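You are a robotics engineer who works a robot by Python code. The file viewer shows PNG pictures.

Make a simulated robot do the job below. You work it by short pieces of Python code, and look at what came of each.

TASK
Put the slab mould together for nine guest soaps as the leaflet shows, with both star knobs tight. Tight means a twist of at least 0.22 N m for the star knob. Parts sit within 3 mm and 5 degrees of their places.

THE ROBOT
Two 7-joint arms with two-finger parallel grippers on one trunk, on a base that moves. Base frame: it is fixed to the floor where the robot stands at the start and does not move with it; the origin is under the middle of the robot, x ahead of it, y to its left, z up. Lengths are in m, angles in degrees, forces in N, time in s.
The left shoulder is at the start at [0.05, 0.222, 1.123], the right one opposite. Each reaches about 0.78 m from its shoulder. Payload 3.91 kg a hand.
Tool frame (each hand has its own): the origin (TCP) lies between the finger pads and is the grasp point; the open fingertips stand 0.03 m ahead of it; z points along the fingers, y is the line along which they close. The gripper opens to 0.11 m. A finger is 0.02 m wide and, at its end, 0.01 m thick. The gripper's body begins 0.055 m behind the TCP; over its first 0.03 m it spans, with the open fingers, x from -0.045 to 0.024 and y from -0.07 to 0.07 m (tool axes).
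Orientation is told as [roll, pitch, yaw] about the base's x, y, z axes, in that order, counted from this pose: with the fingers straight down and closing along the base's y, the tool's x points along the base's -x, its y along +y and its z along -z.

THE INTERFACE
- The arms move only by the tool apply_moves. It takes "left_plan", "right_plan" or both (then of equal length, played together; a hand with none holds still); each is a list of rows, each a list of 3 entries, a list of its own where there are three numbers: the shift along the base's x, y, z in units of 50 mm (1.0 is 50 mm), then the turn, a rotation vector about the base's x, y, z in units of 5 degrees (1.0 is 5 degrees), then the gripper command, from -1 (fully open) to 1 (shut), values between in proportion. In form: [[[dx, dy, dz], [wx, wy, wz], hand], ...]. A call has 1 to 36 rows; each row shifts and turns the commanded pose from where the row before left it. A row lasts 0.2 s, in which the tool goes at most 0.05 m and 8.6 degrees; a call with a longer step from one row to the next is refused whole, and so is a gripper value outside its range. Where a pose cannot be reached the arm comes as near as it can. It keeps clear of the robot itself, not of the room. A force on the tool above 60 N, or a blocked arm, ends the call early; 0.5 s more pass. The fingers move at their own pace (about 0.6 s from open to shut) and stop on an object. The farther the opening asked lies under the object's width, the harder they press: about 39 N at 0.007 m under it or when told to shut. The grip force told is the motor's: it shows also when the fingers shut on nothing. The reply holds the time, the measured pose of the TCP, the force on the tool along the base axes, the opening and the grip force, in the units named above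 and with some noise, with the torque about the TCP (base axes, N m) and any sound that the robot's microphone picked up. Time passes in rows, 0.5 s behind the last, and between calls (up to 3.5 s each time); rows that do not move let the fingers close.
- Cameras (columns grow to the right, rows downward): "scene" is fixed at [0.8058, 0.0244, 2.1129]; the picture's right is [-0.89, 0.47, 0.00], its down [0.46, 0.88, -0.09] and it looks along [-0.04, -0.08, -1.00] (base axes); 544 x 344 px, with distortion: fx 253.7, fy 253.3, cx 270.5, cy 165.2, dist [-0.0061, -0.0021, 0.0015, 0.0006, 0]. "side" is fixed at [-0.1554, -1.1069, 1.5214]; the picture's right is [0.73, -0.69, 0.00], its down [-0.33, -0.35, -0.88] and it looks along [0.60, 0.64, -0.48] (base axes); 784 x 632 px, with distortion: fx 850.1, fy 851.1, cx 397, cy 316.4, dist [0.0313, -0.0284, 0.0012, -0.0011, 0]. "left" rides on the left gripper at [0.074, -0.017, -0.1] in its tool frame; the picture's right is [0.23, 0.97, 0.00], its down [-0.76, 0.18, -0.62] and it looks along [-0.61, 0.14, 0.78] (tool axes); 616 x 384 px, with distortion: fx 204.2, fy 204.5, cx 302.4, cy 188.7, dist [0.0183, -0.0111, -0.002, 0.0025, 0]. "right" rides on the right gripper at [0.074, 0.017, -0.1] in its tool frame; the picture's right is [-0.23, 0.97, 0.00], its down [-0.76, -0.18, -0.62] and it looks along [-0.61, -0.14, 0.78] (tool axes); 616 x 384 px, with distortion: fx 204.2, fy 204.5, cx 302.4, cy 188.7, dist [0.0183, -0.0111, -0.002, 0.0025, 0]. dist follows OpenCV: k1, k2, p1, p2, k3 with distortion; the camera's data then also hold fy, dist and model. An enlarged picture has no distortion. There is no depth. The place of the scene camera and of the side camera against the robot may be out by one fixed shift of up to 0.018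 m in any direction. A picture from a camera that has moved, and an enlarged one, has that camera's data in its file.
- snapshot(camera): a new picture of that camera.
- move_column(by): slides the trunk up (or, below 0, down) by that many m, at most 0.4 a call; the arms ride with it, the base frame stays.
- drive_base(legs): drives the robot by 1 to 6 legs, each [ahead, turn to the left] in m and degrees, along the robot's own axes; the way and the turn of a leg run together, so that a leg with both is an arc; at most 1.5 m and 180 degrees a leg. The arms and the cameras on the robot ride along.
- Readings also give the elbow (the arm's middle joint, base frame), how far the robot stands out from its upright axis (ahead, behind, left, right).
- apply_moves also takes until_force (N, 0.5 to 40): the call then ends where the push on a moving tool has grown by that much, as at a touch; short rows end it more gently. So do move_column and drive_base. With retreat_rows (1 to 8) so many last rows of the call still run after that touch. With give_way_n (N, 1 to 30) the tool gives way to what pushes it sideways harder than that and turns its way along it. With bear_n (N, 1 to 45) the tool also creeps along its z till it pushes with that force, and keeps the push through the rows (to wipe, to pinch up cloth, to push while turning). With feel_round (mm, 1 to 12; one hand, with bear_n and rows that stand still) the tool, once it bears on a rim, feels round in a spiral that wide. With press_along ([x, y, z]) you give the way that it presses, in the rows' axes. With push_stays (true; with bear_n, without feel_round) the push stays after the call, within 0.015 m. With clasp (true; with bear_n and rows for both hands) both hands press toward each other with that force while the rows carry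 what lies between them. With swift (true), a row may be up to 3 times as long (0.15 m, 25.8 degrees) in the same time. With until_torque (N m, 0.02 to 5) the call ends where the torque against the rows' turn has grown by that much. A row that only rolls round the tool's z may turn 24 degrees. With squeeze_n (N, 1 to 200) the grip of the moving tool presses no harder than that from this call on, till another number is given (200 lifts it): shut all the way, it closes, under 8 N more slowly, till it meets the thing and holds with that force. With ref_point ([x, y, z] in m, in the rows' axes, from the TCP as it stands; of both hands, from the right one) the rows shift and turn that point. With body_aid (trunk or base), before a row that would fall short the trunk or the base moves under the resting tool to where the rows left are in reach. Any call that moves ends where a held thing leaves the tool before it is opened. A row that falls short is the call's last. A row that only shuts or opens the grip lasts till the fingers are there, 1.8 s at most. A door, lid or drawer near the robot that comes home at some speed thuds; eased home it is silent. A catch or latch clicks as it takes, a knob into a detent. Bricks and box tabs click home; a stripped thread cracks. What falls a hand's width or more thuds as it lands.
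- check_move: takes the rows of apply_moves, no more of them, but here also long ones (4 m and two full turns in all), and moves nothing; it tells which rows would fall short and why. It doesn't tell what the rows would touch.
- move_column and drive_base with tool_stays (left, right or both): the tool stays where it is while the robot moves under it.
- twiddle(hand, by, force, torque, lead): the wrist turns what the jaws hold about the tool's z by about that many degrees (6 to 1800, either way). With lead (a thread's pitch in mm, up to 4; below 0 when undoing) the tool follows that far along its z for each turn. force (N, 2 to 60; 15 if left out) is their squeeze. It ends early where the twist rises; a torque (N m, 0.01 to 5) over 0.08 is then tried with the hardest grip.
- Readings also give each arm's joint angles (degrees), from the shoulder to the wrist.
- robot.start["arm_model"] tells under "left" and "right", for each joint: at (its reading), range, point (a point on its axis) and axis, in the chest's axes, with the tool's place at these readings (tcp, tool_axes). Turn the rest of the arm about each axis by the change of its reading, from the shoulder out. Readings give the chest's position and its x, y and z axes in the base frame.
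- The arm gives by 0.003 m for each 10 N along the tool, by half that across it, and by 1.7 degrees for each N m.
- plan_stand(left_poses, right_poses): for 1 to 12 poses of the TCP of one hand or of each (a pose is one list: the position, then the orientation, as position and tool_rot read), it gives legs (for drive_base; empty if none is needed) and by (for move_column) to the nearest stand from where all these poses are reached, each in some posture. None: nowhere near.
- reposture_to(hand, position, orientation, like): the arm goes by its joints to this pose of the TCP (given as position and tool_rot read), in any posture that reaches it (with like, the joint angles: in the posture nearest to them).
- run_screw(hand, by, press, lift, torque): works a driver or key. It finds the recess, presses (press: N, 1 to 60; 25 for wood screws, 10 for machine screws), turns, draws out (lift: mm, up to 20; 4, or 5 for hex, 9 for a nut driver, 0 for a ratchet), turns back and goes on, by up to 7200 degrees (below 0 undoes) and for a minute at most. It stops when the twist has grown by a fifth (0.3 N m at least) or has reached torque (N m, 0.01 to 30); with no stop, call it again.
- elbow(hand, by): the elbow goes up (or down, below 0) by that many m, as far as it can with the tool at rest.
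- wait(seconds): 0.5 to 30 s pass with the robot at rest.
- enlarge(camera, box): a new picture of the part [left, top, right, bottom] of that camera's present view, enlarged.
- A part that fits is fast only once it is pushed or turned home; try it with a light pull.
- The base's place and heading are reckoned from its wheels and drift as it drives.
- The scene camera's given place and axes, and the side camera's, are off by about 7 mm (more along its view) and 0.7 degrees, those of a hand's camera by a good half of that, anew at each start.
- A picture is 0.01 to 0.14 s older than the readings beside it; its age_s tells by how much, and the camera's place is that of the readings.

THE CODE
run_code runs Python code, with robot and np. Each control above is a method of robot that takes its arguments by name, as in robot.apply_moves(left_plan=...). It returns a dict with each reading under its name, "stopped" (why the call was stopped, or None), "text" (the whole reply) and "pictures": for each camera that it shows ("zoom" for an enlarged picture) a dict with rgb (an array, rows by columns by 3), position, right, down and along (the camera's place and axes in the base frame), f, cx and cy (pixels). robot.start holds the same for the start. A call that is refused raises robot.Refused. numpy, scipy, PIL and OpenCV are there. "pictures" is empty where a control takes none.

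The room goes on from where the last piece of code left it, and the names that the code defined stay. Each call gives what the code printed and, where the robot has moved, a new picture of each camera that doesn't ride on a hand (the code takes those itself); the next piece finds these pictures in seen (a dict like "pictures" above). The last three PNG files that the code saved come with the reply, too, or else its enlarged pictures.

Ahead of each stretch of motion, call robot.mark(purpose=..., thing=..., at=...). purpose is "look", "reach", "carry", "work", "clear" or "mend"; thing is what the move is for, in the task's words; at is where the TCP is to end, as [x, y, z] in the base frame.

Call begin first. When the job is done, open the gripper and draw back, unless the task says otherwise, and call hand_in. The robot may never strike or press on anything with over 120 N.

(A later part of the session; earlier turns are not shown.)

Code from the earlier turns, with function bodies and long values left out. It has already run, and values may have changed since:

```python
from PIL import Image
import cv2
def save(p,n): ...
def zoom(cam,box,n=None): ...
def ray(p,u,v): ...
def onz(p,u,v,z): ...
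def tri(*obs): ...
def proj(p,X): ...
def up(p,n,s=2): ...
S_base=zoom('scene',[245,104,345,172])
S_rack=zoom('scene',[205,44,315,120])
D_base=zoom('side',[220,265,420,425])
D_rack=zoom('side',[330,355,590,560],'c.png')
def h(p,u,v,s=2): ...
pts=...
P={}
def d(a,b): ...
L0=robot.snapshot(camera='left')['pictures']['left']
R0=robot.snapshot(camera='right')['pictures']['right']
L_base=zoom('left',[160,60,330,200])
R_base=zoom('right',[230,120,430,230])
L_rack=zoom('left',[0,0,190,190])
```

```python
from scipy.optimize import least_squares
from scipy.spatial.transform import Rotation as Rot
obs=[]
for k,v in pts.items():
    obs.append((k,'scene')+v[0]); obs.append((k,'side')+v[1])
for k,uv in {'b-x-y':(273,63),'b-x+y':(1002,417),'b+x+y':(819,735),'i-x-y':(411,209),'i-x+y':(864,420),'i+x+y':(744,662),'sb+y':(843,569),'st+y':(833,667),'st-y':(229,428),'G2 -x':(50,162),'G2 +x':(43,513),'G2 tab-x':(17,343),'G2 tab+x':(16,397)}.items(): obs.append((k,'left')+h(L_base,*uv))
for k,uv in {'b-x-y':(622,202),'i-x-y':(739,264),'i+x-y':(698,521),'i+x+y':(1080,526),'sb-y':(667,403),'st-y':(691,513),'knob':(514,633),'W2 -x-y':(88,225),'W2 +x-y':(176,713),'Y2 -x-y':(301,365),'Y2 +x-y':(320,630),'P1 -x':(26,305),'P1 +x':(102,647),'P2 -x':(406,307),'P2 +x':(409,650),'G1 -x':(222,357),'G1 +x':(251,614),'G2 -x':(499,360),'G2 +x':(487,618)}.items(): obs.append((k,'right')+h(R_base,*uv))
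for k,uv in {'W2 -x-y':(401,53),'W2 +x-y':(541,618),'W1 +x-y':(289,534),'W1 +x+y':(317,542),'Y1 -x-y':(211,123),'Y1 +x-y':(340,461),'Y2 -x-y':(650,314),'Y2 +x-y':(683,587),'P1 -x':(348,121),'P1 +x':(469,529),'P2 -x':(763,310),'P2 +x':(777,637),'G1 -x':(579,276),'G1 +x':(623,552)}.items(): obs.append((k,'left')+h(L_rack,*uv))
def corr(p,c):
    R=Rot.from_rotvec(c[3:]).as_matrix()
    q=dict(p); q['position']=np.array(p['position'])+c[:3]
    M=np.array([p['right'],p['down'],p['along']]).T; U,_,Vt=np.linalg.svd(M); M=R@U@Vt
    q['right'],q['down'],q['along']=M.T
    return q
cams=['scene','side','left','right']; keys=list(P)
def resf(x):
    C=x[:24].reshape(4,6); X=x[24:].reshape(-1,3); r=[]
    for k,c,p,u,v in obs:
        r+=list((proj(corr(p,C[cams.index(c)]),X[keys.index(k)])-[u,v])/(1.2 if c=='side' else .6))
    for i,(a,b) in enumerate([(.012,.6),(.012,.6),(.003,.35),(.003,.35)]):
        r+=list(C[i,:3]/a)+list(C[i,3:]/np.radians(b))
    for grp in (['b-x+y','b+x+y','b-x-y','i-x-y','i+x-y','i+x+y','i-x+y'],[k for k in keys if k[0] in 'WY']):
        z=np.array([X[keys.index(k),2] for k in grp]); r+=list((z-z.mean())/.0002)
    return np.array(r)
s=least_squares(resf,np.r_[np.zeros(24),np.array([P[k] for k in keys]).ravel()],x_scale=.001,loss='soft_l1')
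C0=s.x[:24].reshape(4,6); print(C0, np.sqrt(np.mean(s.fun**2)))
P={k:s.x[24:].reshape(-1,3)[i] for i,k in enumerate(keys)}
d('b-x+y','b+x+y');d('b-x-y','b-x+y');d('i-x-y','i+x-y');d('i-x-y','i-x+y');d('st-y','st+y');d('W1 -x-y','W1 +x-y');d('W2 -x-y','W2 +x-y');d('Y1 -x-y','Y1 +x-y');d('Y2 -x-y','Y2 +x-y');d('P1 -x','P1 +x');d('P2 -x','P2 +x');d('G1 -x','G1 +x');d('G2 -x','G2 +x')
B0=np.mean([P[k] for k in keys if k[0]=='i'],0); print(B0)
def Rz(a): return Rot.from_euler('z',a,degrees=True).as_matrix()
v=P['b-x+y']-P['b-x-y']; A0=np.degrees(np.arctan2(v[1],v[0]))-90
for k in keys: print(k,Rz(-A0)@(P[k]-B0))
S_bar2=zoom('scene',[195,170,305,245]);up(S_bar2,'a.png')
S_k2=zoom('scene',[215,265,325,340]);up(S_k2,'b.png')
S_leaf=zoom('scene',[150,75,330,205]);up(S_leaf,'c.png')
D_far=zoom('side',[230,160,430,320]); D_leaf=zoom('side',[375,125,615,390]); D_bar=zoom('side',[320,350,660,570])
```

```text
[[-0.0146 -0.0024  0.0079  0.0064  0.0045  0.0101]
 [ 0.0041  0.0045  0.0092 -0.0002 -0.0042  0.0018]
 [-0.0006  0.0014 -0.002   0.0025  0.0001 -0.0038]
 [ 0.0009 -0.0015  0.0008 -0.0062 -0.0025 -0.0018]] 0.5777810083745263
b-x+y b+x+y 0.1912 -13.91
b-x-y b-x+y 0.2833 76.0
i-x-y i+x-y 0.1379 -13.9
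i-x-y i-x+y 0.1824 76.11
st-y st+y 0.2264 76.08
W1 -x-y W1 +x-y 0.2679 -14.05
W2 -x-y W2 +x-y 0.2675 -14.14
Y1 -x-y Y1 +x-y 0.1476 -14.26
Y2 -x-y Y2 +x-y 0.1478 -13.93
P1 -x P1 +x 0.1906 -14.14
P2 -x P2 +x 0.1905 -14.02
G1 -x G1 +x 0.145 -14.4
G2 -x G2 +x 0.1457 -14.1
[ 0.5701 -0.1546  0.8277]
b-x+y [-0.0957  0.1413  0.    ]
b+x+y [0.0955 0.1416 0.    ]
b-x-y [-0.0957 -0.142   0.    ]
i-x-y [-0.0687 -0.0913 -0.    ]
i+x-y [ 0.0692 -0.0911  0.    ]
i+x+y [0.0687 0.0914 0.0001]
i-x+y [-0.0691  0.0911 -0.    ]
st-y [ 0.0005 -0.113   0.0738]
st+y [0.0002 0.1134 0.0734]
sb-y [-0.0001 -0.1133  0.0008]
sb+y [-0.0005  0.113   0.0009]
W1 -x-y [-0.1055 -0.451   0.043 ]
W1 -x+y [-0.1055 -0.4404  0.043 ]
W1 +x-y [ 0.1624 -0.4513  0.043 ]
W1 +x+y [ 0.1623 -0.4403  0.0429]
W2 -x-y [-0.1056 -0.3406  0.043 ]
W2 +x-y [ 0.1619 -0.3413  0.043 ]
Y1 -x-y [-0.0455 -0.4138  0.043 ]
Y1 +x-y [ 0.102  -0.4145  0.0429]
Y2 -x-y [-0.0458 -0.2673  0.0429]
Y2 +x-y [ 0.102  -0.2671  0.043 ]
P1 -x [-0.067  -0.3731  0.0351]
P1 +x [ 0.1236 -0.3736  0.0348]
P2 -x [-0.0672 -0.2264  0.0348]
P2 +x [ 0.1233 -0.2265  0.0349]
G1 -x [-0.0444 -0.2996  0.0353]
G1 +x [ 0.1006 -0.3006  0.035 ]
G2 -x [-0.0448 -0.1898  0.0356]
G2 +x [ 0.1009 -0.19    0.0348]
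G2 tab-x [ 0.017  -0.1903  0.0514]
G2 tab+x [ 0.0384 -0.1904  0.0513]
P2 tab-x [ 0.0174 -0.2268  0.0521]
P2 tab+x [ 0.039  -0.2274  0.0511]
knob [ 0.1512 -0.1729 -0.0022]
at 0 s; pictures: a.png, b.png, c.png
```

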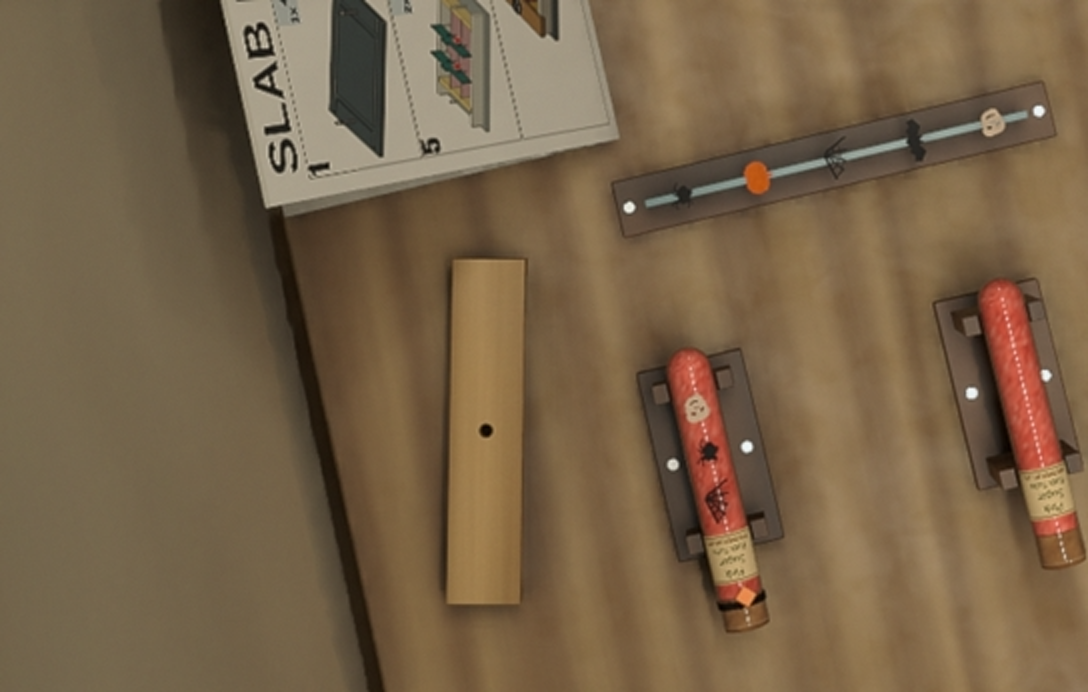

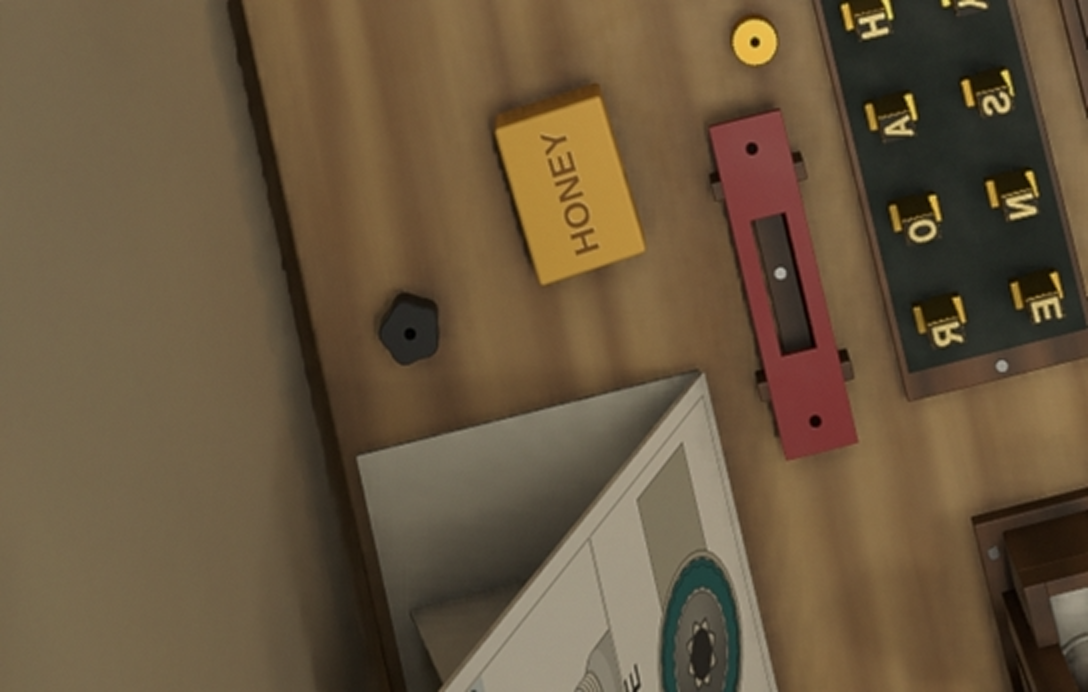

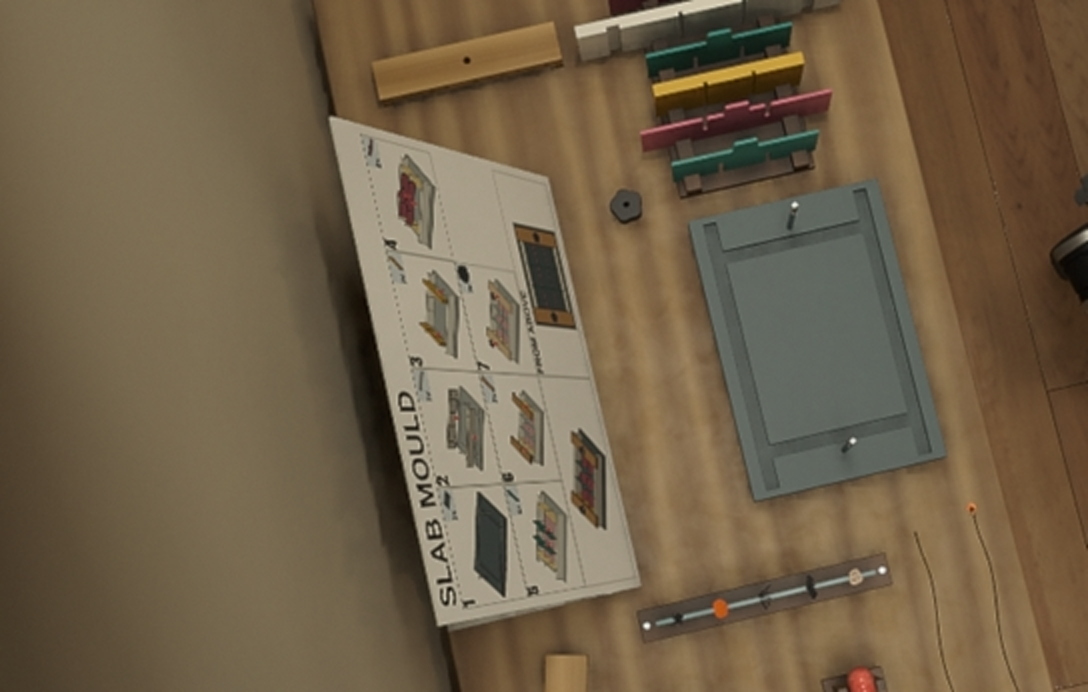

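```python
cS=lambda p:corr(p,C0[0]); cD=lambda p:corr(p,C0[1])
def toM0(X): return Rz(-A0)@(np.array(X)-B0)
def t2(n,a,b):
    X,res=tri(h(cS(a[0]),*a[1:]),(cD(b[0]),)+b[1:]); print(n,toM0(X),res); return toM0(X)
t2('bar1 hole',(S_rack,230,384),(D_bar,629,197))
t2('bar1 -x-y',(S_rack,377,318),(D_bar,531,258))
t2('bar1 -x+y',(S_rack,391,380),(D_bar,491,224))
t2('bar1 +x-y',(S_rack,69,387),(D_bar,761,175))
t2('bar1 +x+y',(S_rack,82,451),(D_bar,718,143))
t2('bar2 hole',(S_bar2,486,430),(D_far,641,298))
t2('bar2 -x+y',(S_bar2,520,603),(D_far,562,238))
t2('bar2 +x+y',(S_bar2,447,604),(D_far,628,230))
t2('knob2',(S_k2,410,334),(D_far,370,68))
t2('leaf bl',(S_leaf,640,585),(D_leaf,118,369))
t2('leaf br',(S_leaf,548,177),(D_leaf,428,619))
t2('leaf tl',(S_leaf,439,625),(D_leaf,286,24))
t2('leaf tr',(S_leaf,330,116),(D_leaf,653,199))
t2('leaf2 br',(S_k2,704,372),(D_far,117,93))
for uv in [(454,260),(527,260),(520,603),(447,604)]: print(toM0(onz(*h(cS(S_bar2),*uv),B0[2]-.001)))
print('table corner');t2('tc',(S_rack,868,46),(D_bar,140,607))
S0=robot.start['pictures']['scene'];D0=robot.start['pictures']['side']
print(toM0(tri((cS(S0),253,341),(cD(D0),310,69))[0]))
print('robot',toM0([0,0,B0[2]]),A0)
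zoom('scene',[320,40,500,200],'a.png')
zoom('side',[60,40,280,270],'b.png')
zoom('side',[520,370,660,460],'c.png')
```

```text
bar1 hole [ 0.2737 -0.3502  0.0001] [0.0001 0.0001]
bar1 -x-y [ 0.1813 -0.3701 -0.0007] [0.0004 0.0004]
bar1 -x+y [ 0.1813 -0.3313 -0.0002] [0.0006 0.0006]
bar1 +x-y [ 0.3657 -0.3703 -0.0018] [0.0001 0.0001]
bar1 +x+y [ 0.366  -0.3304 -0.0004] [0.0001 0.0001]
bar2 hole [0.3268 0.3345 0.0004] [0.0001 0.0001]
bar2 -x+y [0.3292 0.4289 0.0004] [0.0001 0.0001]
bar2 +x+y [0.3671 0.4206 0.0007] [0.0006 0.0006]
knob2 [ 0.361   0.7471 -0.0046] [0.0001 0.0001]
leaf bl [ 0.2221  0.1955 -0.0165] [0.0004 0.0004]
leaf br [ 0.2215 -0.2218 -0.0153] [0.0002 0.0002]
leaf tl [0.3709 0.1961 0.2426] [0.0006 0.0006]
leaf tr [ 0.3706 -0.2214  0.2433] [0.0008 0.0008]
leaf2 br [ 0.2134  0.8062 -0.0142] [0.0003 0.0003]
[ 0.3241  0.2407 -0.001 ]
[ 0.2851  0.2498 -0.001 ]
[ 0.3293  0.4291 -0.001 ]
[ 0.3679  0.4206 -0.001 ]
table corner
tc [-0.1436 -0.48   -0.0227] [0.0002 0.0002]
[0.36   0.7894 0.2486]
robot [-0.5905  0.0121  0.    ] -13.998115743551779
at 0 s; pictures: a.png, b.png, c.png
```

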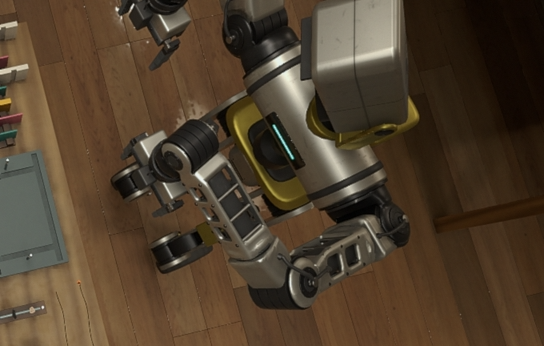

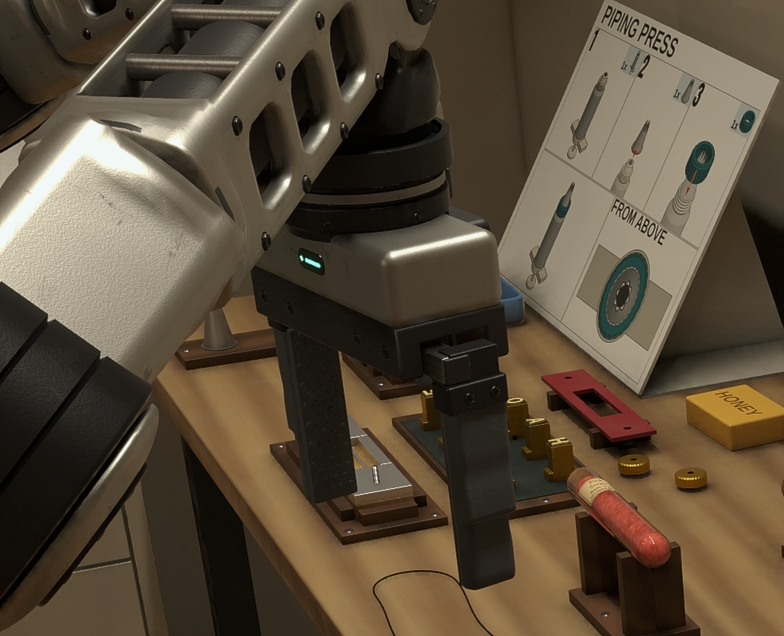

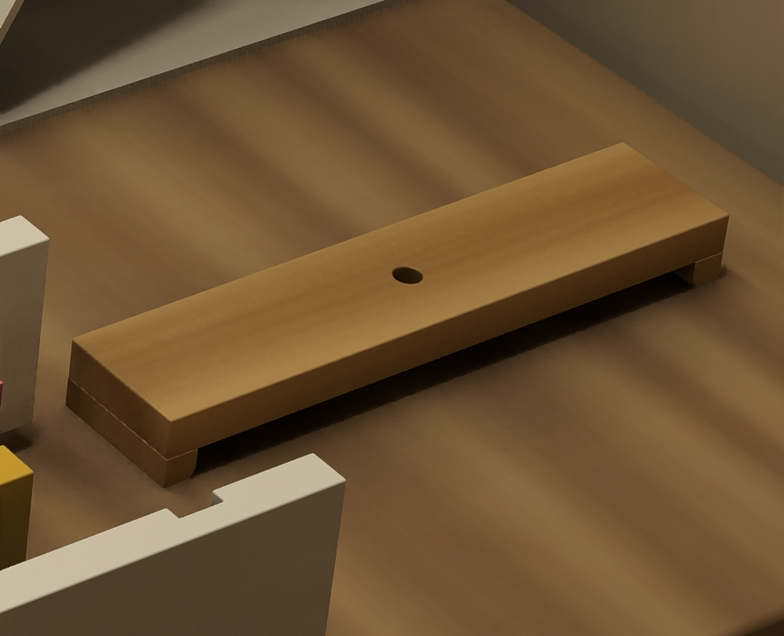

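```python
S_wall=zoom('scene',[130,0,290,100]);up(S_wall,'a.png')
S_rob=zoom('scene',[325,60,485,180]);up(S_rob,'b.png')
D_grip=zoom('side',[90,20,330,260],'c.png')
def M2W0(p): return B0+Rz(A0)@np.array(p)
for nm,p,y in [('k2',[.361,.747,.013],-90),('b2',[.327,.335,.013],-103),('b1',[.274,-.35,.013],180)]:
    for side in ('left_poses','right_poses'):
        r=robot.plan_stand(**{side:[list(M2W0(p))+[0,0,y+A0]]}); print(nm,side,r['text'] if r else r)
```

```text
k2 left_poses legs: [[0.0, 50.2], [0.5858, 0.0], [0.0, -110.2]]
by: -0.2
k2 right_poses legs: [[0.0, 54.5], [0.6452, 0.0], [0.0, 5.5]]
by: -0.1
b2 left_poses legs: [[0.0, 26.6], [0.3354, 0.0], [0.0, -116.6]]
by: 0.0
b2 right_poses legs: [[0.0, 26.6], [0.3354, 0.0], [0.0, 33.4]]
by: 0.0
b1 left_poses legs: [[0.0, -71.6], [0.9487, 0.0], [0.0, 71.6]]
by: 0.0
b1 right_poses legs: [[0.0, -33.7], [0.2704, 0.0], [0.0, 48.7]]
by: -0.1
at 0 s; pictures: scene, side, a.png, b.png, c.png
```

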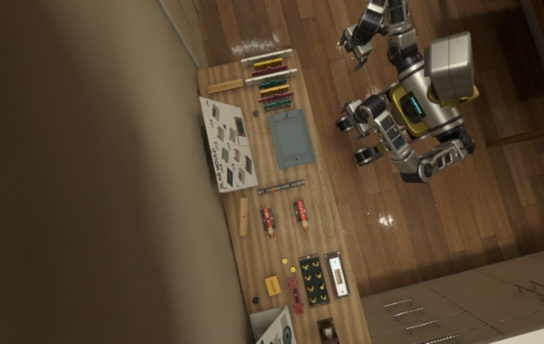

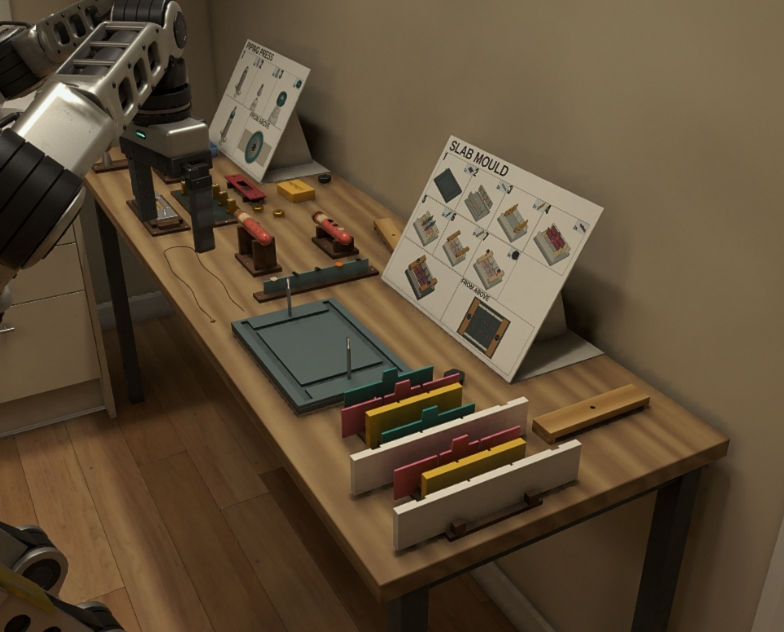

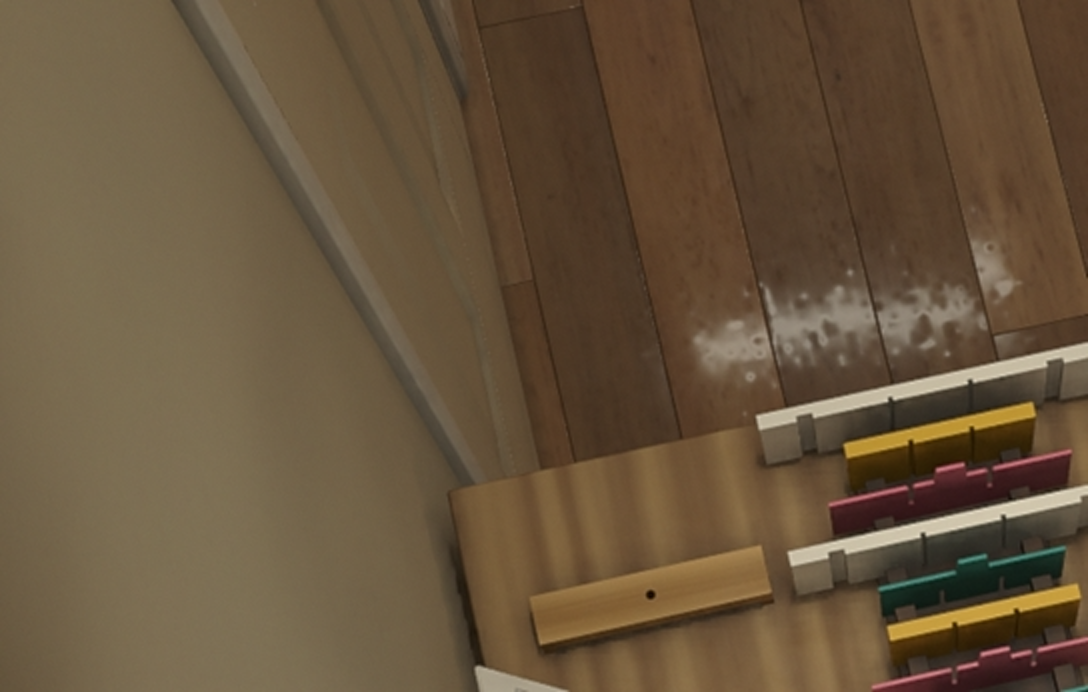

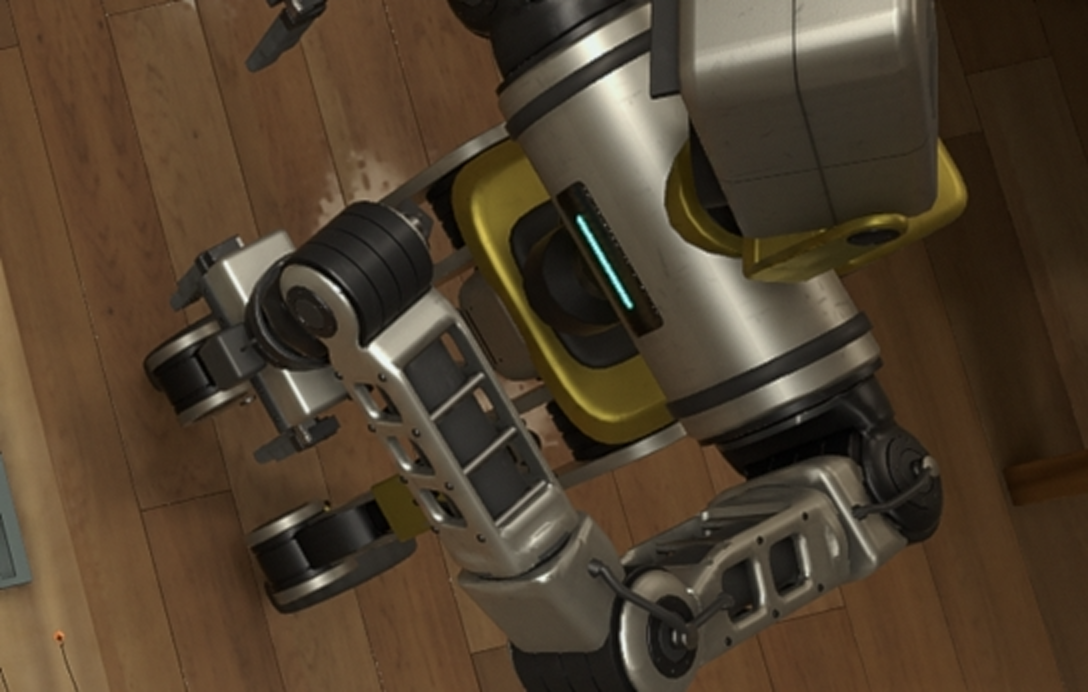

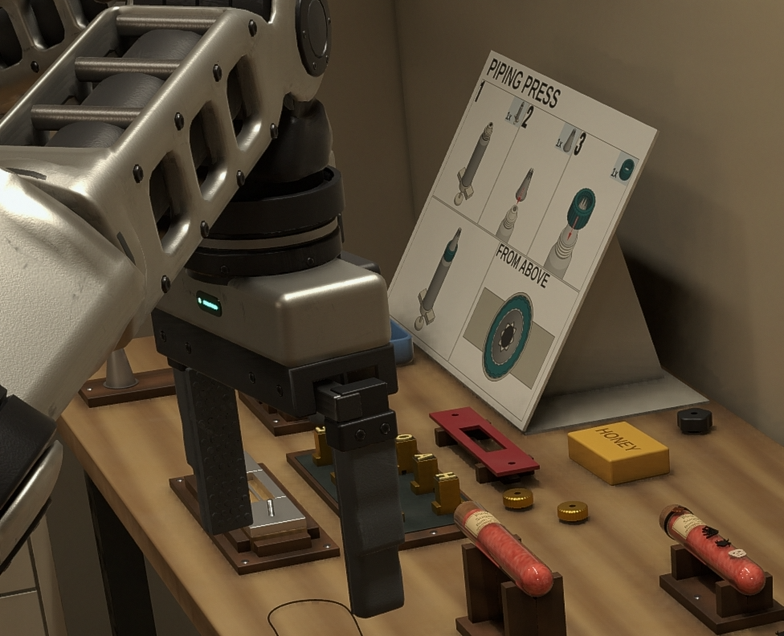

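```python
print('wall',toM0(onz(*h(cS(S_wall),540,468),0)),toM0(onz(*h(cS(S_wall),465,100),0)),'table back',toM0(onz(*h(cS(S_wall),450,492),B0[2]-.02)))
print('hip',onz(*h(cS(S_rob),600,445),.7),onz(*h(cS(S_rob),455,190),.7))
RT0=np.diag([-1.,1,-1])
def Rt(rpy): return Rot.from_euler('xyz',rpy,degrees=True).as_matrix()@RT0
def rpy(R): return Rot.from_matrix(R@RT0).as_euler('xyz',degrees=True)
def camR(p):
    M=np.array([p['right'],p['down'],p['along']]).T; U,_,Vt=np.linalg.svd(M); return U@Vt
for i in range(3):
    r=robot.wait(seconds=.5); q=robot.snapshot(camera='right'); p=q['pictures']['right']
    print(r['time_s'],r['right_position'],r['right_tool_rot'],p['position'],p['along'],r['robot x, y, heading'],r['right_contact_force'])
print(q.keys()); print(r['text'])
last=r
def chk_stand(hand,st,seq,p0=None,y0=None):
    p=np.array(last[hand+'_position']);y=last[hand+'_tool_rot'][2];rows=[]
    for u,v,z,yw in seq:
        q=Rz(-st[2])@np.array([u-st[0],v-st[1],z+B0[2]]);yy=yw-st[2]
        rows.append([list((q-p)/.05),[0,0,(yy-y)/5],0]);p=q;y=yy
    return robot.check_move(**{hand+'_plan':rows})['text']
for st in [(-.36,-.03,12)]:
  for seq in [[(.028,-.3355,.15,-180),(.028,-.3355,.045,-180),(.028,-.3355,.15,-180),(.075,0,.15,-90),(.075,0,.055,-90),(.075,0,.15,-90),(.028,-.446,.15,-180),(.028,-.446,.045,-180),(.028,-.446,.15,-180),(-.075,0,.15,-270),(-.075,0,.055,-270)],
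    [(.028,-.409,.15,-180),(.028,-.409,.045,-180),(.028,-.409,.15,-180),(0,.097,.15,0),(0,.097,.055,0),(0,.097,.15,0),(.028,-.19,.15,-180),(.028,-.19,.055,-180),(0,-.1,.15,-180),(.274,-.35,.1,-180),(.274,-.35,.013,-180)]]:
    print(chk_stand('right',st,seq))
```

```text
wall [ 0.4418 -0.9152 -0.8277] [ 0.4341 -1.4299 -0.8277] table back [ 0.4128 -0.4776 -0.02  ]
hip [-0.0872  0.1432  0.7   ] [-0.0875 -0.1521  0.7   ]
0.5 [0.276, -0.2955, 1.1799] [0.1, 0.0, -0.1] [ 0.2032 -0.2788  1.2807] [ 0.6068 -0.1417 -0.782 ] [-0.0019, 0.0005, -0.0] [-0.5, -0.5, -0.2]
1.0 [0.276, -0.2955, 1.1799] [0.1, 0.0, -0.1] [ 0.2033 -0.2788  1.2807] [ 0.6067 -0.1418 -0.7822] [-0.0019, 0.0005, -0.0] [-0.2, 0.9, 0.5]
1.5 [0.276, -0.2955, 1.1798] [0.1, 0.0, -0.1] [ 0.2033 -0.2788  1.2807] [ 0.6066 -0.1418 -0.7822] [-0.0019, 0.0005, -0.0] [0.4, 0.1, 0.0]
dict_keys(['stopped', 'text', 'taken', 'pictures'])
time_s: 1.5
left_position: [0.3997, -0.0506, 1.1671]
left_tool_rot: [0.0, 0.1, 0.1]
left_contact_force: [0.3, 0.1, 1.4]
left_mean force: [-0.04, 0.21, 0.11]
left_moment: [-0.02, -0.01, 0.03]
left_gripper_width: 0.1098
left_grasp_force: 0.0
left_joint angles: [114.0, 0.6, -75.6, 70.6, -70.9, 110.7, -103.3]
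left_elbow: [0.3228, 0.2052, 1.2496]
right_position: [0.276, -0.2955, 1.1798]
right_tool_rot: [0.1, 0.0, -0.1]
right_contact_force: [0.4, 0.1, 0.0]
right_mean force: [0.11, 0.01, 0.14]
right_moment: [0.01, -0.01, -0.02]
right_gripper_width: 0.1099
right_grasp_force: 0.0
right_joint angles: [3.8, 123.0, 32.5, 116.6, -43.3, 102.0, -139.3]
right_elbow: [0.0564, -0.4659, 1.294]
trunk travel left (down, up): [-0.365, 0.117]
robot x, y, heading: [-0.0019, 0.0005, -0.0]
stands out: [0.445, 0.293, 0.293, 0.54]
chest position: [0.0005, 0.001, 1.1233]
chest axes: [[1.0, 0.0, 0.0], [0.0, 1.0, 0.0], [0.0, 0.0, 1.0]]
right hand would fall short: row 4, 5, 6, 7, 10, 11 (row 4: the arm would meet the other arm; short by 0.101 m and 27.0 degrees; another posture of the arm reaches the last pose; with body_aid the robot looks for a place from which the rows are in reach)
right hand would fall short: row 4, 5, 6, 7, 11 (row 4: the arm would meet the other arm; short by 0.171 m and 60.0 degrees; another posture of the arm reaches the last pose; with body_aid the robot looks for a place from which the rows are in reach)
at 2 s; pictures: scene, side
```

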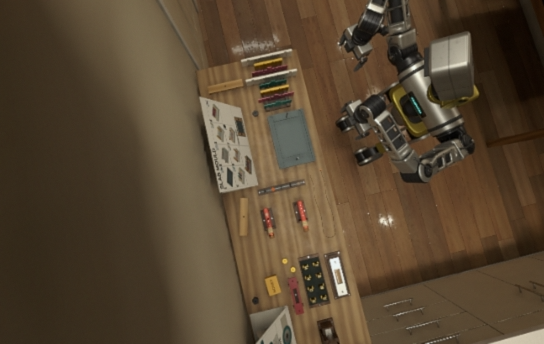

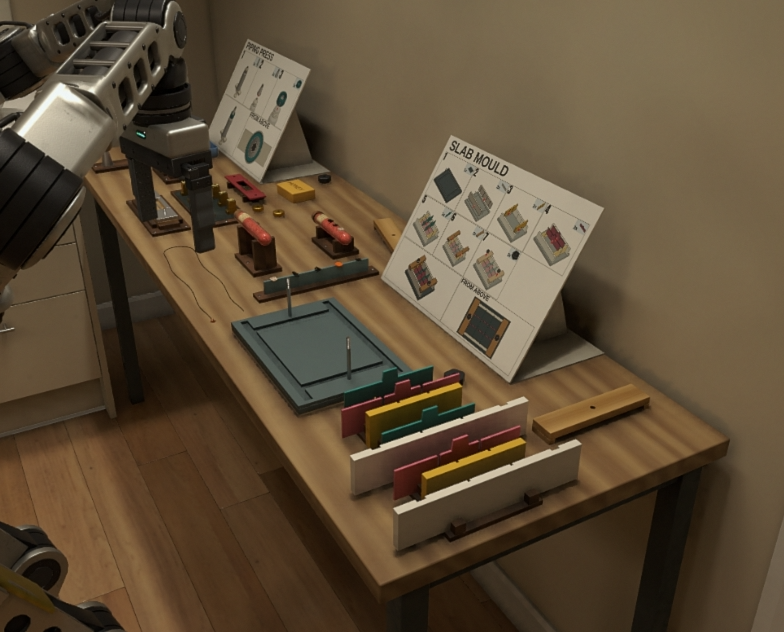

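```python
def chk_stand(hand,st,seq,other=(-.03,.35,-.05)):
    p=np.array(last[hand+'_position']);y=last[hand+'_tool_rot'][2];rows=[]
    for u,v,z,yw in seq:
        q=Rz(-st[2])@np.array([u-st[0],v-st[1],z+B0[2]]);yy=yw-st[2]
        rows.append([list((q-p)/.05),[0,0,(yy-y)/5],0]);p=q;y=yy
    o=[[[0,0,0],[0,0,0],-1] for _ in rows]; o[0][0]=list(np.array(other)/.05)
    return robot.check_move(**{hand+'_plan':rows,('left' if hand=='right' else 'right')+'_plan':o})['text']
seqs=[[(.028,-.3355,.15,-180),(.028,-.3355,.045,-180),(.028,-.3355,.15,-180),(.075,0,.15,-90),(.075,0,.055,-90),(.075,0,.15,-90),(.028,-.446,.15,-180),(.028,-.446,.045,-180),(.028,-.446,.15,-180),(-.075,0,.15,-270),(-.075,0,.055,-270)],
    [(.028,-.409,.15,-180),(.028,-.409,.045,-180),(.028,-.409,.15,-180),(0,.097,.15,0),(0,.097,.055,0),(0,.097,.15,0),(.028,-.19,.15,-180),(.028,-.19,.055,-180),(0,-.1,.15,-180),(.274,-.35,.1,-180),(.274,-.35,.013,-180)],
    [(.028,-.3355,.15,0),(.028,-.3355,.045,0),(.028,-.3355,.15,0),(-.075,0,.15,-90),(-.075,0,.055,-90),(-.075,0,.15,-90),(.028,-.446,.15,0),(.028,-.446,.045,0),(.028,-.19,.15,0),(0,-.1,.055,0)]]
for st in [(-.36,-.03,12),(-.34,-.06,15),(-.36,-.06,25),(-.37,-.1,35)]:
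    print(st)
    for seq in seqs: print('  ',chk_stand('right',st,seq))
```

```text
(-0.36, -0.03, 12)
   right hand would fall short: row 4, 5, 6, 7, 10, 11 (row 4: joint 1, 2 at its end (1 is at the shoulder); short by 0.056 m and 14.0 degrees; another posture of the arm reaches the last pose; with body_aid the robot looks for a place from which the rows are in reach)
   right hand would fall short: row 4, 5, 6, 7, 11 (row 4: joint 1, 2 at its end (1 is at the shoulder); short by 0.145 m and 51.0 degrees; another posture of the arm reaches the last pose; with body_aid the robot looks for a place from which the rows are in reach)
   right hand would fall short: row 4, 5, 6, 7 (row 4: joint 1, 2 at its end (1 is at the shoulder); short by 0.056 m and 14.0 degrees; another posture of the arm reaches the last pose; with body_aid the robot looks for a place from which the rows are in reach)
(-0.34, -0.06, 15)
   right hand would fall short: row 4, 5, 6, 7, 10, 11 (row 4: joint 1, 2 at its end (1 is at the shoulder); short by 0.061 m and 16.0 degrees; another posture of the arm reaches the last pose; with body_aid the robot looks for a place from which the rows are in reach)
   every row is in reach
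   every row is in reach
(-0.36, -0.06, 25)
   right hand would fall short: row 5, 10, 11 (row 5: joint 1, 2 at its end (1 is at the shoulder); short by 0.049 m and 0.0 degrees; another posture of the arm reaches the last pose; with body_aid the robot looks for a place from which the rows are in reach)
   every row is in reach
   right hand would fall short: row 4, 7, 8 (row 4: joint 4 at its end (1 is at the shoulder); short by 0.234 m and 60.0 degrees; another posture of the arm reaches the last pose; with body_aid the robot looks for a place from which the rows are in reach)
(-0.37, -0.1, 35)
   right hand would fall short: row 10, 11 (row 10: joint 4 at its end (1 is at the shoulder); short by 0.333 m and 65.0 degrees; another posture of the arm reaches the last pose; with body_aid the robot looks for a place from which the rows are in reach)
   every row is in reach
   right hand would fall short: row 4, 5, 6, 7 (row 4: joint 4 at its end (1 is at the shoulder); short by 0.296 m and 76.0 degrees; another posture of the arm reaches the last pose; with body_aid the robot looks for a place from which the rows are in reach)
at 2 s; pictures: scene, side
```

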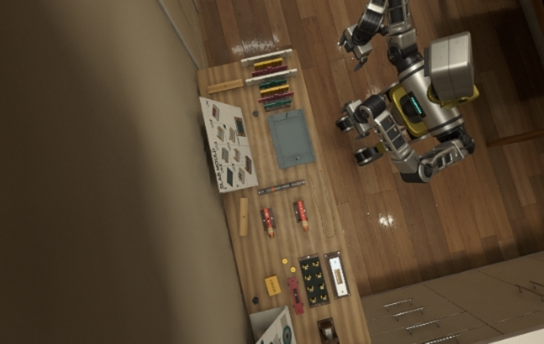

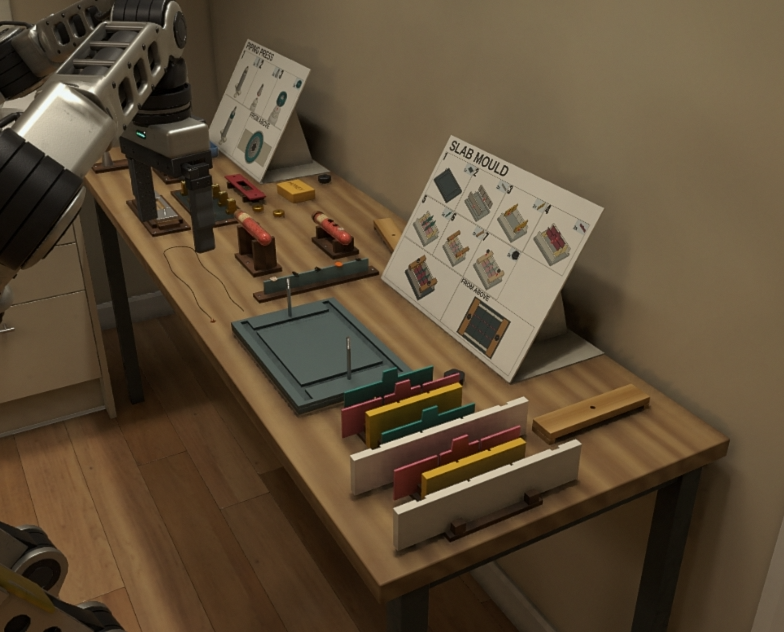

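```python
def chk_m(st,seq):
    return chk_stand('left',(st[0],-st[1],-st[2]),[(u,-v,z,-y) for u,v,z,y in seq],other=(-.1,-.3,0))[:150]
seqs=[[(.028,-.3355,.15,-180),(.028,-.3355,.045,-180),(.028,-.3355,.15,-180),(.075,0,.15,-90),(.075,0,.055,-90),(.075,0,.15,-90),(.028,-.446,.15,-180),(.028,-.446,.045,-180),(.028,-.446,.19,-180),(-.075,0,.19,-270),(-.075,0,.055,-270)],
    [(.028,-.409,.15,-180),(.028,-.409,.045,-180),(.028,-.409,.19,-180),(0,.097,.19,0),(0,.097,.055,0),(0,.097,.15,0),(.028,-.19,.15,-180),(.028,-.19,.055,-180),(0,-.1,.15,-180),(.274,-.35,.1,-180),(.274,-.35,.013,-180)],
    [(.028,-.3355,.15,0),(.028,-.3355,.045,0),(.028,-.3355,.15,0),(-.075,0,.15,-90),(-.075,0,.055,-90),(-.075,0,.15,-90),(.028,-.446,.15,0),(.028,-.446,.045,0),(.028,-.19,.15,0),(0,-.1,.055,0)]]
for st in [(-.34,-.06,15),(-.35,-.1,12),(-.34,-.13,5),(-.33,-.1,0),(-.36,-.15,15)]:
    print(st)
    for seq in seqs: print('  ',chk_m(st,seq))
AM=robot.start['arm_model']
def fk(hand,q):
    m=AM[hand];R=np.eye(3);t=np.zeros(3);pts_=[]
    for i in range(7):
        a=np.array(m['axis'][i]);a=a/np.linalg.norm(a);p=np.array(m['point'][i])
        pts_.append(R@p+t)
        Ri=Rot.from_rotvec(a*np.radians(q[i]-m['at'][i])).as_matrix()
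        t=R@(p-Ri@p)+t;R=R@Ri
    return R@np.array(m['tcp'])+t,R@np.array(m['tool_axes']).T,pts_
def ik(hand,p,R,q0):
    rg=np.array(AM[hand]['range'])
    def f(q):
        a,b,_=fk(hand,q); return np.r_[(a-p)*1000,Rot.from_matrix(b@R.T).as_rotvec()*300,(q-q0)*.01]
    s=least_squares(f,np.clip(q0,rg[:,0]+1,rg[:,1]-1),bounds=(rg[:,0],rg[:,1])); return s.x,np.linalg.norm(s.fun[:6])
for q0 in ([130,50,-80,110,-50,80,40],[70,70,-90,110,-90,90,40],[140,40,-80,110,-50,70,-140]):
    q,e=ik('right',np.array([.36,-.28,-.15]),Rt([0,0,-185 if q0[-1]>0 else -5]),np.array(q0,float)); print(q,e,fk('right',q)[2][3])
```

```text
(-0.34, -0.06, 15)
   right hand would fall short: row 1, 2, 3, 4, 5, 6, 7, 8, 9, 10, 11 (row 1: joint 6, 7 at its end (1 is at the shoulder); short by 0.132 m and 0.0 degr
   right hand would fall short: row 1, 2, 3, 4, 5, 6, 7, 8, 9, 10, 11 (row 1: joint 6, 7 at its end (1 is at the shoulder); short by 0.132 m and 0.0 degr
   right hand would fall short: row 1, 2, 3, 4, 5, 6, 7, 8, 9, 10 (row 1: joint 6, 7 at its end (1 is at the shoulder); short by 0.135 m and 0.0 degrees;
(-0.35, -0.1, 12)
   left hand would fall short: row 11 (row 11: the arm would meet the robot's body; short by 0.02 m and 0.0 degrees; another posture of the arm reaches t
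   right hand would fall short: row 1, 2, 3, 4, 5, 6, 7, 8, 9, 10, 11 (row 1: joint 6, 7 at its end (1 is at the shoulder); short by 0.132 m and 0.0 degr
   right hand would fall short: row 1, 2, 3, 4, 5, 6, 7, 8, 9, 10 (row 1: joint 6, 7 at its end (1 is at the shoulder); short by 0.135 m and 0.0 degrees;
(-0.34, -0.13, 5)
   left hand would fall short: row 11 (row 11: the arm would meet the robot's body; short by 0.074 m and 0.0 degrees; another posture of the arm reaches 
   right hand would fall short: row 1, 2, 3, 4, 5, 6, 7, 8, 9, 10, 11 (row 1: joint 6, 7 at its end (1 is at the shoulder); short by 0.134 m and 0.0 degr
   right hand would fall short: row 1, 2, 3, 4, 5, 6, 7, 8, 9, 10 (row 1: joint 6, 7 at its end (1 is at the shoulder); short by 0.136 m and 0.0 degrees;
(-0.33, -0.1, 0)
   left hand would fall short: row 11 (row 11: the arm would meet the robot's body; short by 0.062 m and 0.0 degrees; another posture of the arm reaches 
   right hand would fall short: row 1, 2, 3, 4, 5, 6, 7, 8, 9, 10, 11 (row 1: joint 6, 7 at its end (1 is at the shoulder); short by 0.134 m and 0.0 degr
   right hand would fall short: row 1, 2, 3, 4, 5, 6, 7, 8, 9, 10 (row 1: joint 6, 7 at its end (1 is at the shoulder); short by 0.136 m and 0.0 degrees;
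(-0.36, -0.15, 15)
   left hand would fall short: row 11 (row 11: the arm would meet the robot's body; short by 0.043 m and 0.0 degrees; another posture of the arm reaches 
   right hand would fall short: row 1, 2, 3, 4, 5, 6, 7, 8, 9, 10, 11 (row 1: joint 6, 7 at its end (1 is at the shoulder); short by 0.132 m and 0.0 degr
   right hand would fall short: row 1, 2, 3, 4, 5, 6, 7, 8, 9, 10 (row 1: joint 6, 7 at its end (1 is at the shoulder); short by 0.135 m and 0.0 degrees;
[ 111.9339   69.3207 -106.6917  122.2599  -81.4851   89.2798   56.77  ] 0.0014170668670976598 [ 0.1663 -0.4939  0.0406]
[ 86.7018  69.6767 -77.8459 122.2613 -86.108   98.2737  57.7501] 0.000899951268528234 [ 0.1717 -0.4945 -0.0028]
[ 118.8727   68.4135 -114.7284  122.2703  -80.0534   86.5781 -123.6965] 0.0015547229676464852 [ 0.1647 -0.4923  0.0537]
at 2 s; pictures: scene, side
```

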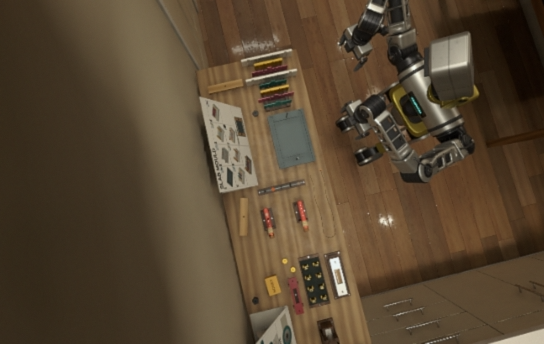

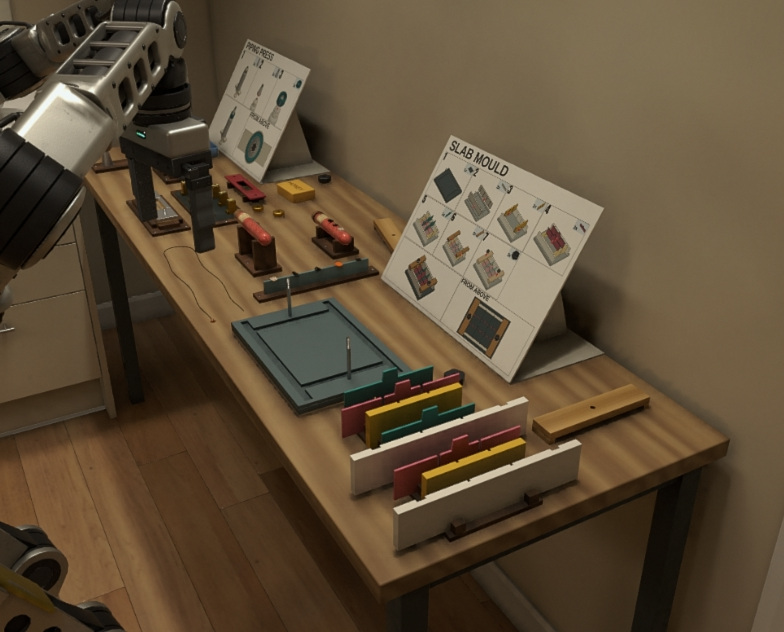

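```python
def chk_m(st,seq):
    t=chk_stand('left',(st[0],-st[1],-st[2]),[(u,-v,z,-y) for u,v,z,y in seq],other=(0,-.1,0))
    return t[:130]
seqs[1][-2]=(.25,-.35,.1,-180);seqs[1][-1]=(.25,-.35,.013,-180);seqs[1].append((.274,-.35,.013,-180))
for st in [(-.36,-.06,15),(-.38,-.1,15),(-.38,-.08,20),(-.39,-.12,22),(-.40,-.1,27),(-.37,-.07,10)]:
    print(st)
    for seq in seqs: print('  ',chk_m(st,seq))
```

```text
(-0.36, -0.06, 15)
   every row is in reach
   every row is in reach
   every row is in reach
(-0.38, -0.1, 15)
   every row is in reach
   every row is in reach
   every row is in reach
(-0.38, -0.08, 20)
   every row is in reach
   every row is in reach
   every row is in reach
(-0.39, -0.12, 22)
   every row is in reach
   every row is in reach
   every row is in reach
(-0.4, -0.1, 27)
   left hand would fall short: row 11 (row 11: joint 3, 7 at its end (1 is at the shoulder); short by 0.057 m and 0.0 degrees; anothe
   every row is in reach
   every row is in reach
(-0.37, -0.07, 10)
   every row is in reach
   every row is in reach
   every row is in reach
at 2 s; pictures: scene, side
```

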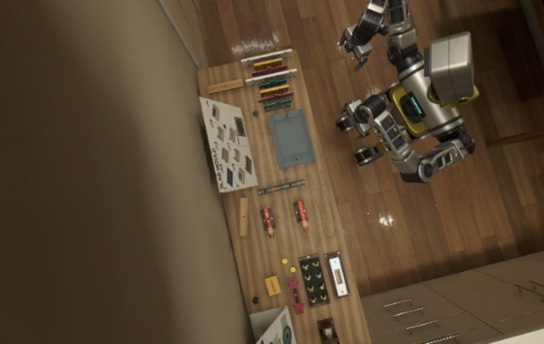

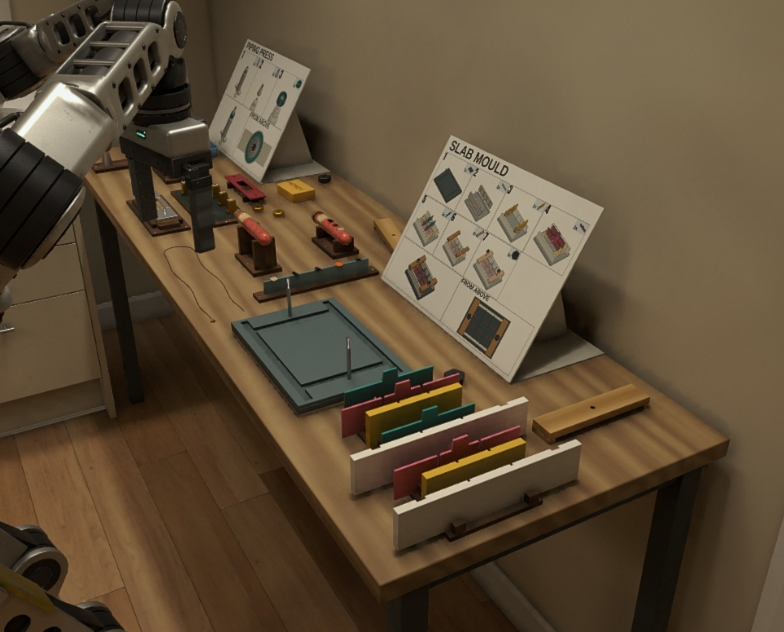

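```python
import time
CI={'scene':(544,344,253.7,270.5,165.2),'side':(784,632,850.1,397,316.4),'left':(616,384,204.2,302.4,188.7),'right':(616,384,204.2,302.4,188.7)}
def mosaic(cam,box,z):
    W,H,f0,cx0,cy0=CI[cam];tw,th=W/z,H/z
    nx=max(1,int(np.ceil((box[2]-box[0]-tw)/(tw*.9)))+1);ny=max(1,int(np.ceil((box[3]-box[1]-th)/(th*.9)))+1)
    f=f0*z;cx=(cx0-box[0])*z;cy=(cy0-box[1])*z
    ow,oh=int((box[2]-box[0])*z),int((box[3]-box[1])*z)
    acc=np.zeros((oh,ow,3),np.float32);wt=np.zeros((oh,ow),np.float32)
    for x in np.linspace(box[0],max(box[0],box[2]-tw),nx):
        for y in np.linspace(box[1],max(box[1],box[3]-th),ny):
            x=min(x,W-tw);y=min(y,H-th)
            p=zoom(cam,[int(round(a)) for a in (x,y,x+tw,y+th)]);s=f/p['f']
            A=np.array([[s,0,cx-s*p['cx']],[0,s,cy-s*p['cy']]]);hh,ww=p['rgb'].shape[:2]
            w=np.outer(np.minimum(np.arange(hh),np.arange(hh)[::-1]).clip(0,25),np.minimum(np.arange(ww),np.arange(ww)[::-1]).clip(0,25)).astype(np.float32)
            w=cv2.warpAffine(w,A,(ow,oh));acc+=cv2.warpAffine(p['rgb'].astype(np.float32),A,(ow,oh),flags=cv2.INTER_CUBIC,borderMode=cv2.BORDER_REPLICATE)*w[...,None];wt+=w
    q=dict(p);q.update(rgb=(acc/np.maximum(wt,1e-6)[...,None]).clip(0,255).astype(np.uint8),f=f,cx=cx,cy=cy,cam=cam)
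    return q
def xf(p,R,t):
    # the same camera in a frame whose axes are R and origin t
    q=dict(p);q['position']=R.T@(np.array(p['position'])-t);q['right'],q['down'],q['along']=(R.T@camR(p)).T;return q
t0=time.time()
DM=mosaic('side',[222,265,662,560],6);SM=mosaic('scene',[200,40,325,175],6);LM0=mosaic('left',[0,0,330,200],5);RM0=mosaic('right',[190,130,430,235],6)
SF=mosaic('scene',[220,180,310,325],6);DF=mosaic('side',[290,160,420,265],6)
print(time.time()-t0)
DMm=xf(cD(DM),Rz(A0),B0);SMm=xf(cS(SM),Rz(A0),B0);LMm=xf(corr(LM0,C0[2]),Rz(A0),B0);RMm=xf(corr(RM0,C0[3]),Rz(A0),B0)
def crop(p,X,r=60,s=4,segs=(),gam=.75,col=(0,255,0)):
    c=proj(p,X);A=np.array([[s,0,s*(r-c[0])],[0,s,s*(r-c[1])]]);n=int(2*r*s)
    im=cv2.warpAffine(p['rgb'],A,(n,n),flags=cv2.INTER_CUBIC);im=(255*(im/255.)**gam).astype(np.uint8)
    for sg in segs:
        a,b=np.array(sg[0]),np.array(sg[1])
        m=int(min(3000,max(2,np.linalg.norm(proj(p,a)-proj(p,b))*s/7)))
        for q in (proj(p,a+np.linspace(0,1,m)[:,None]*(b-a))-c+r)*s:
            if 0<=q[0]<n and 0<=q[1]<n: cv2.circle(im,(int(q[0]*16),int(q[1]*16)),12,col,-1,cv2.LINE_AA,4)
    return im
def grid(ims,n,c=3):
    ims=list(ims)
    while len(ims)%c: ims.append(np.zeros_like(ims[0]))
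    Image.fromarray(np.vstack([np.hstack(ims[i:i+c]) for i in range(0,len(ims),c)])).save(n)
grid([crop(DMm,X,50,4) for X in [(-.069,-.335,.043),(-.002,-.335,.043),(.005,-.262,.043),(-.002,-.373,.033),(-.067,-.373,-.012),(-.105,-.446,-.012),(0,-.113,.066),(.151,-.173,-.005),(.028,-.19,.043)]],'a.png')
grid([crop(LMm,X,50,4) for X in [(-.069,-.335,.043),(-.002,-.335,.043),(.005,-.262,.043),(-.002,-.226,.028),(-.067,-.226,-.012),(-.105,-.335,-.012),(.005,-.19,-.005),(-.045,-.19,-.01),(-.045,-.262,-.01)]],'b.png')
grid([crop(xf(cD(DF),Rz(A0),B0),(.361,.747,-.012),60,6,gam=.55),crop(SMm,(.151,-.173,-.005),30,12,gam=.6)],'c.png',2)
```

```text
22.493483066558838
at 2 s; pictures: a.png, b.png, c.png
```

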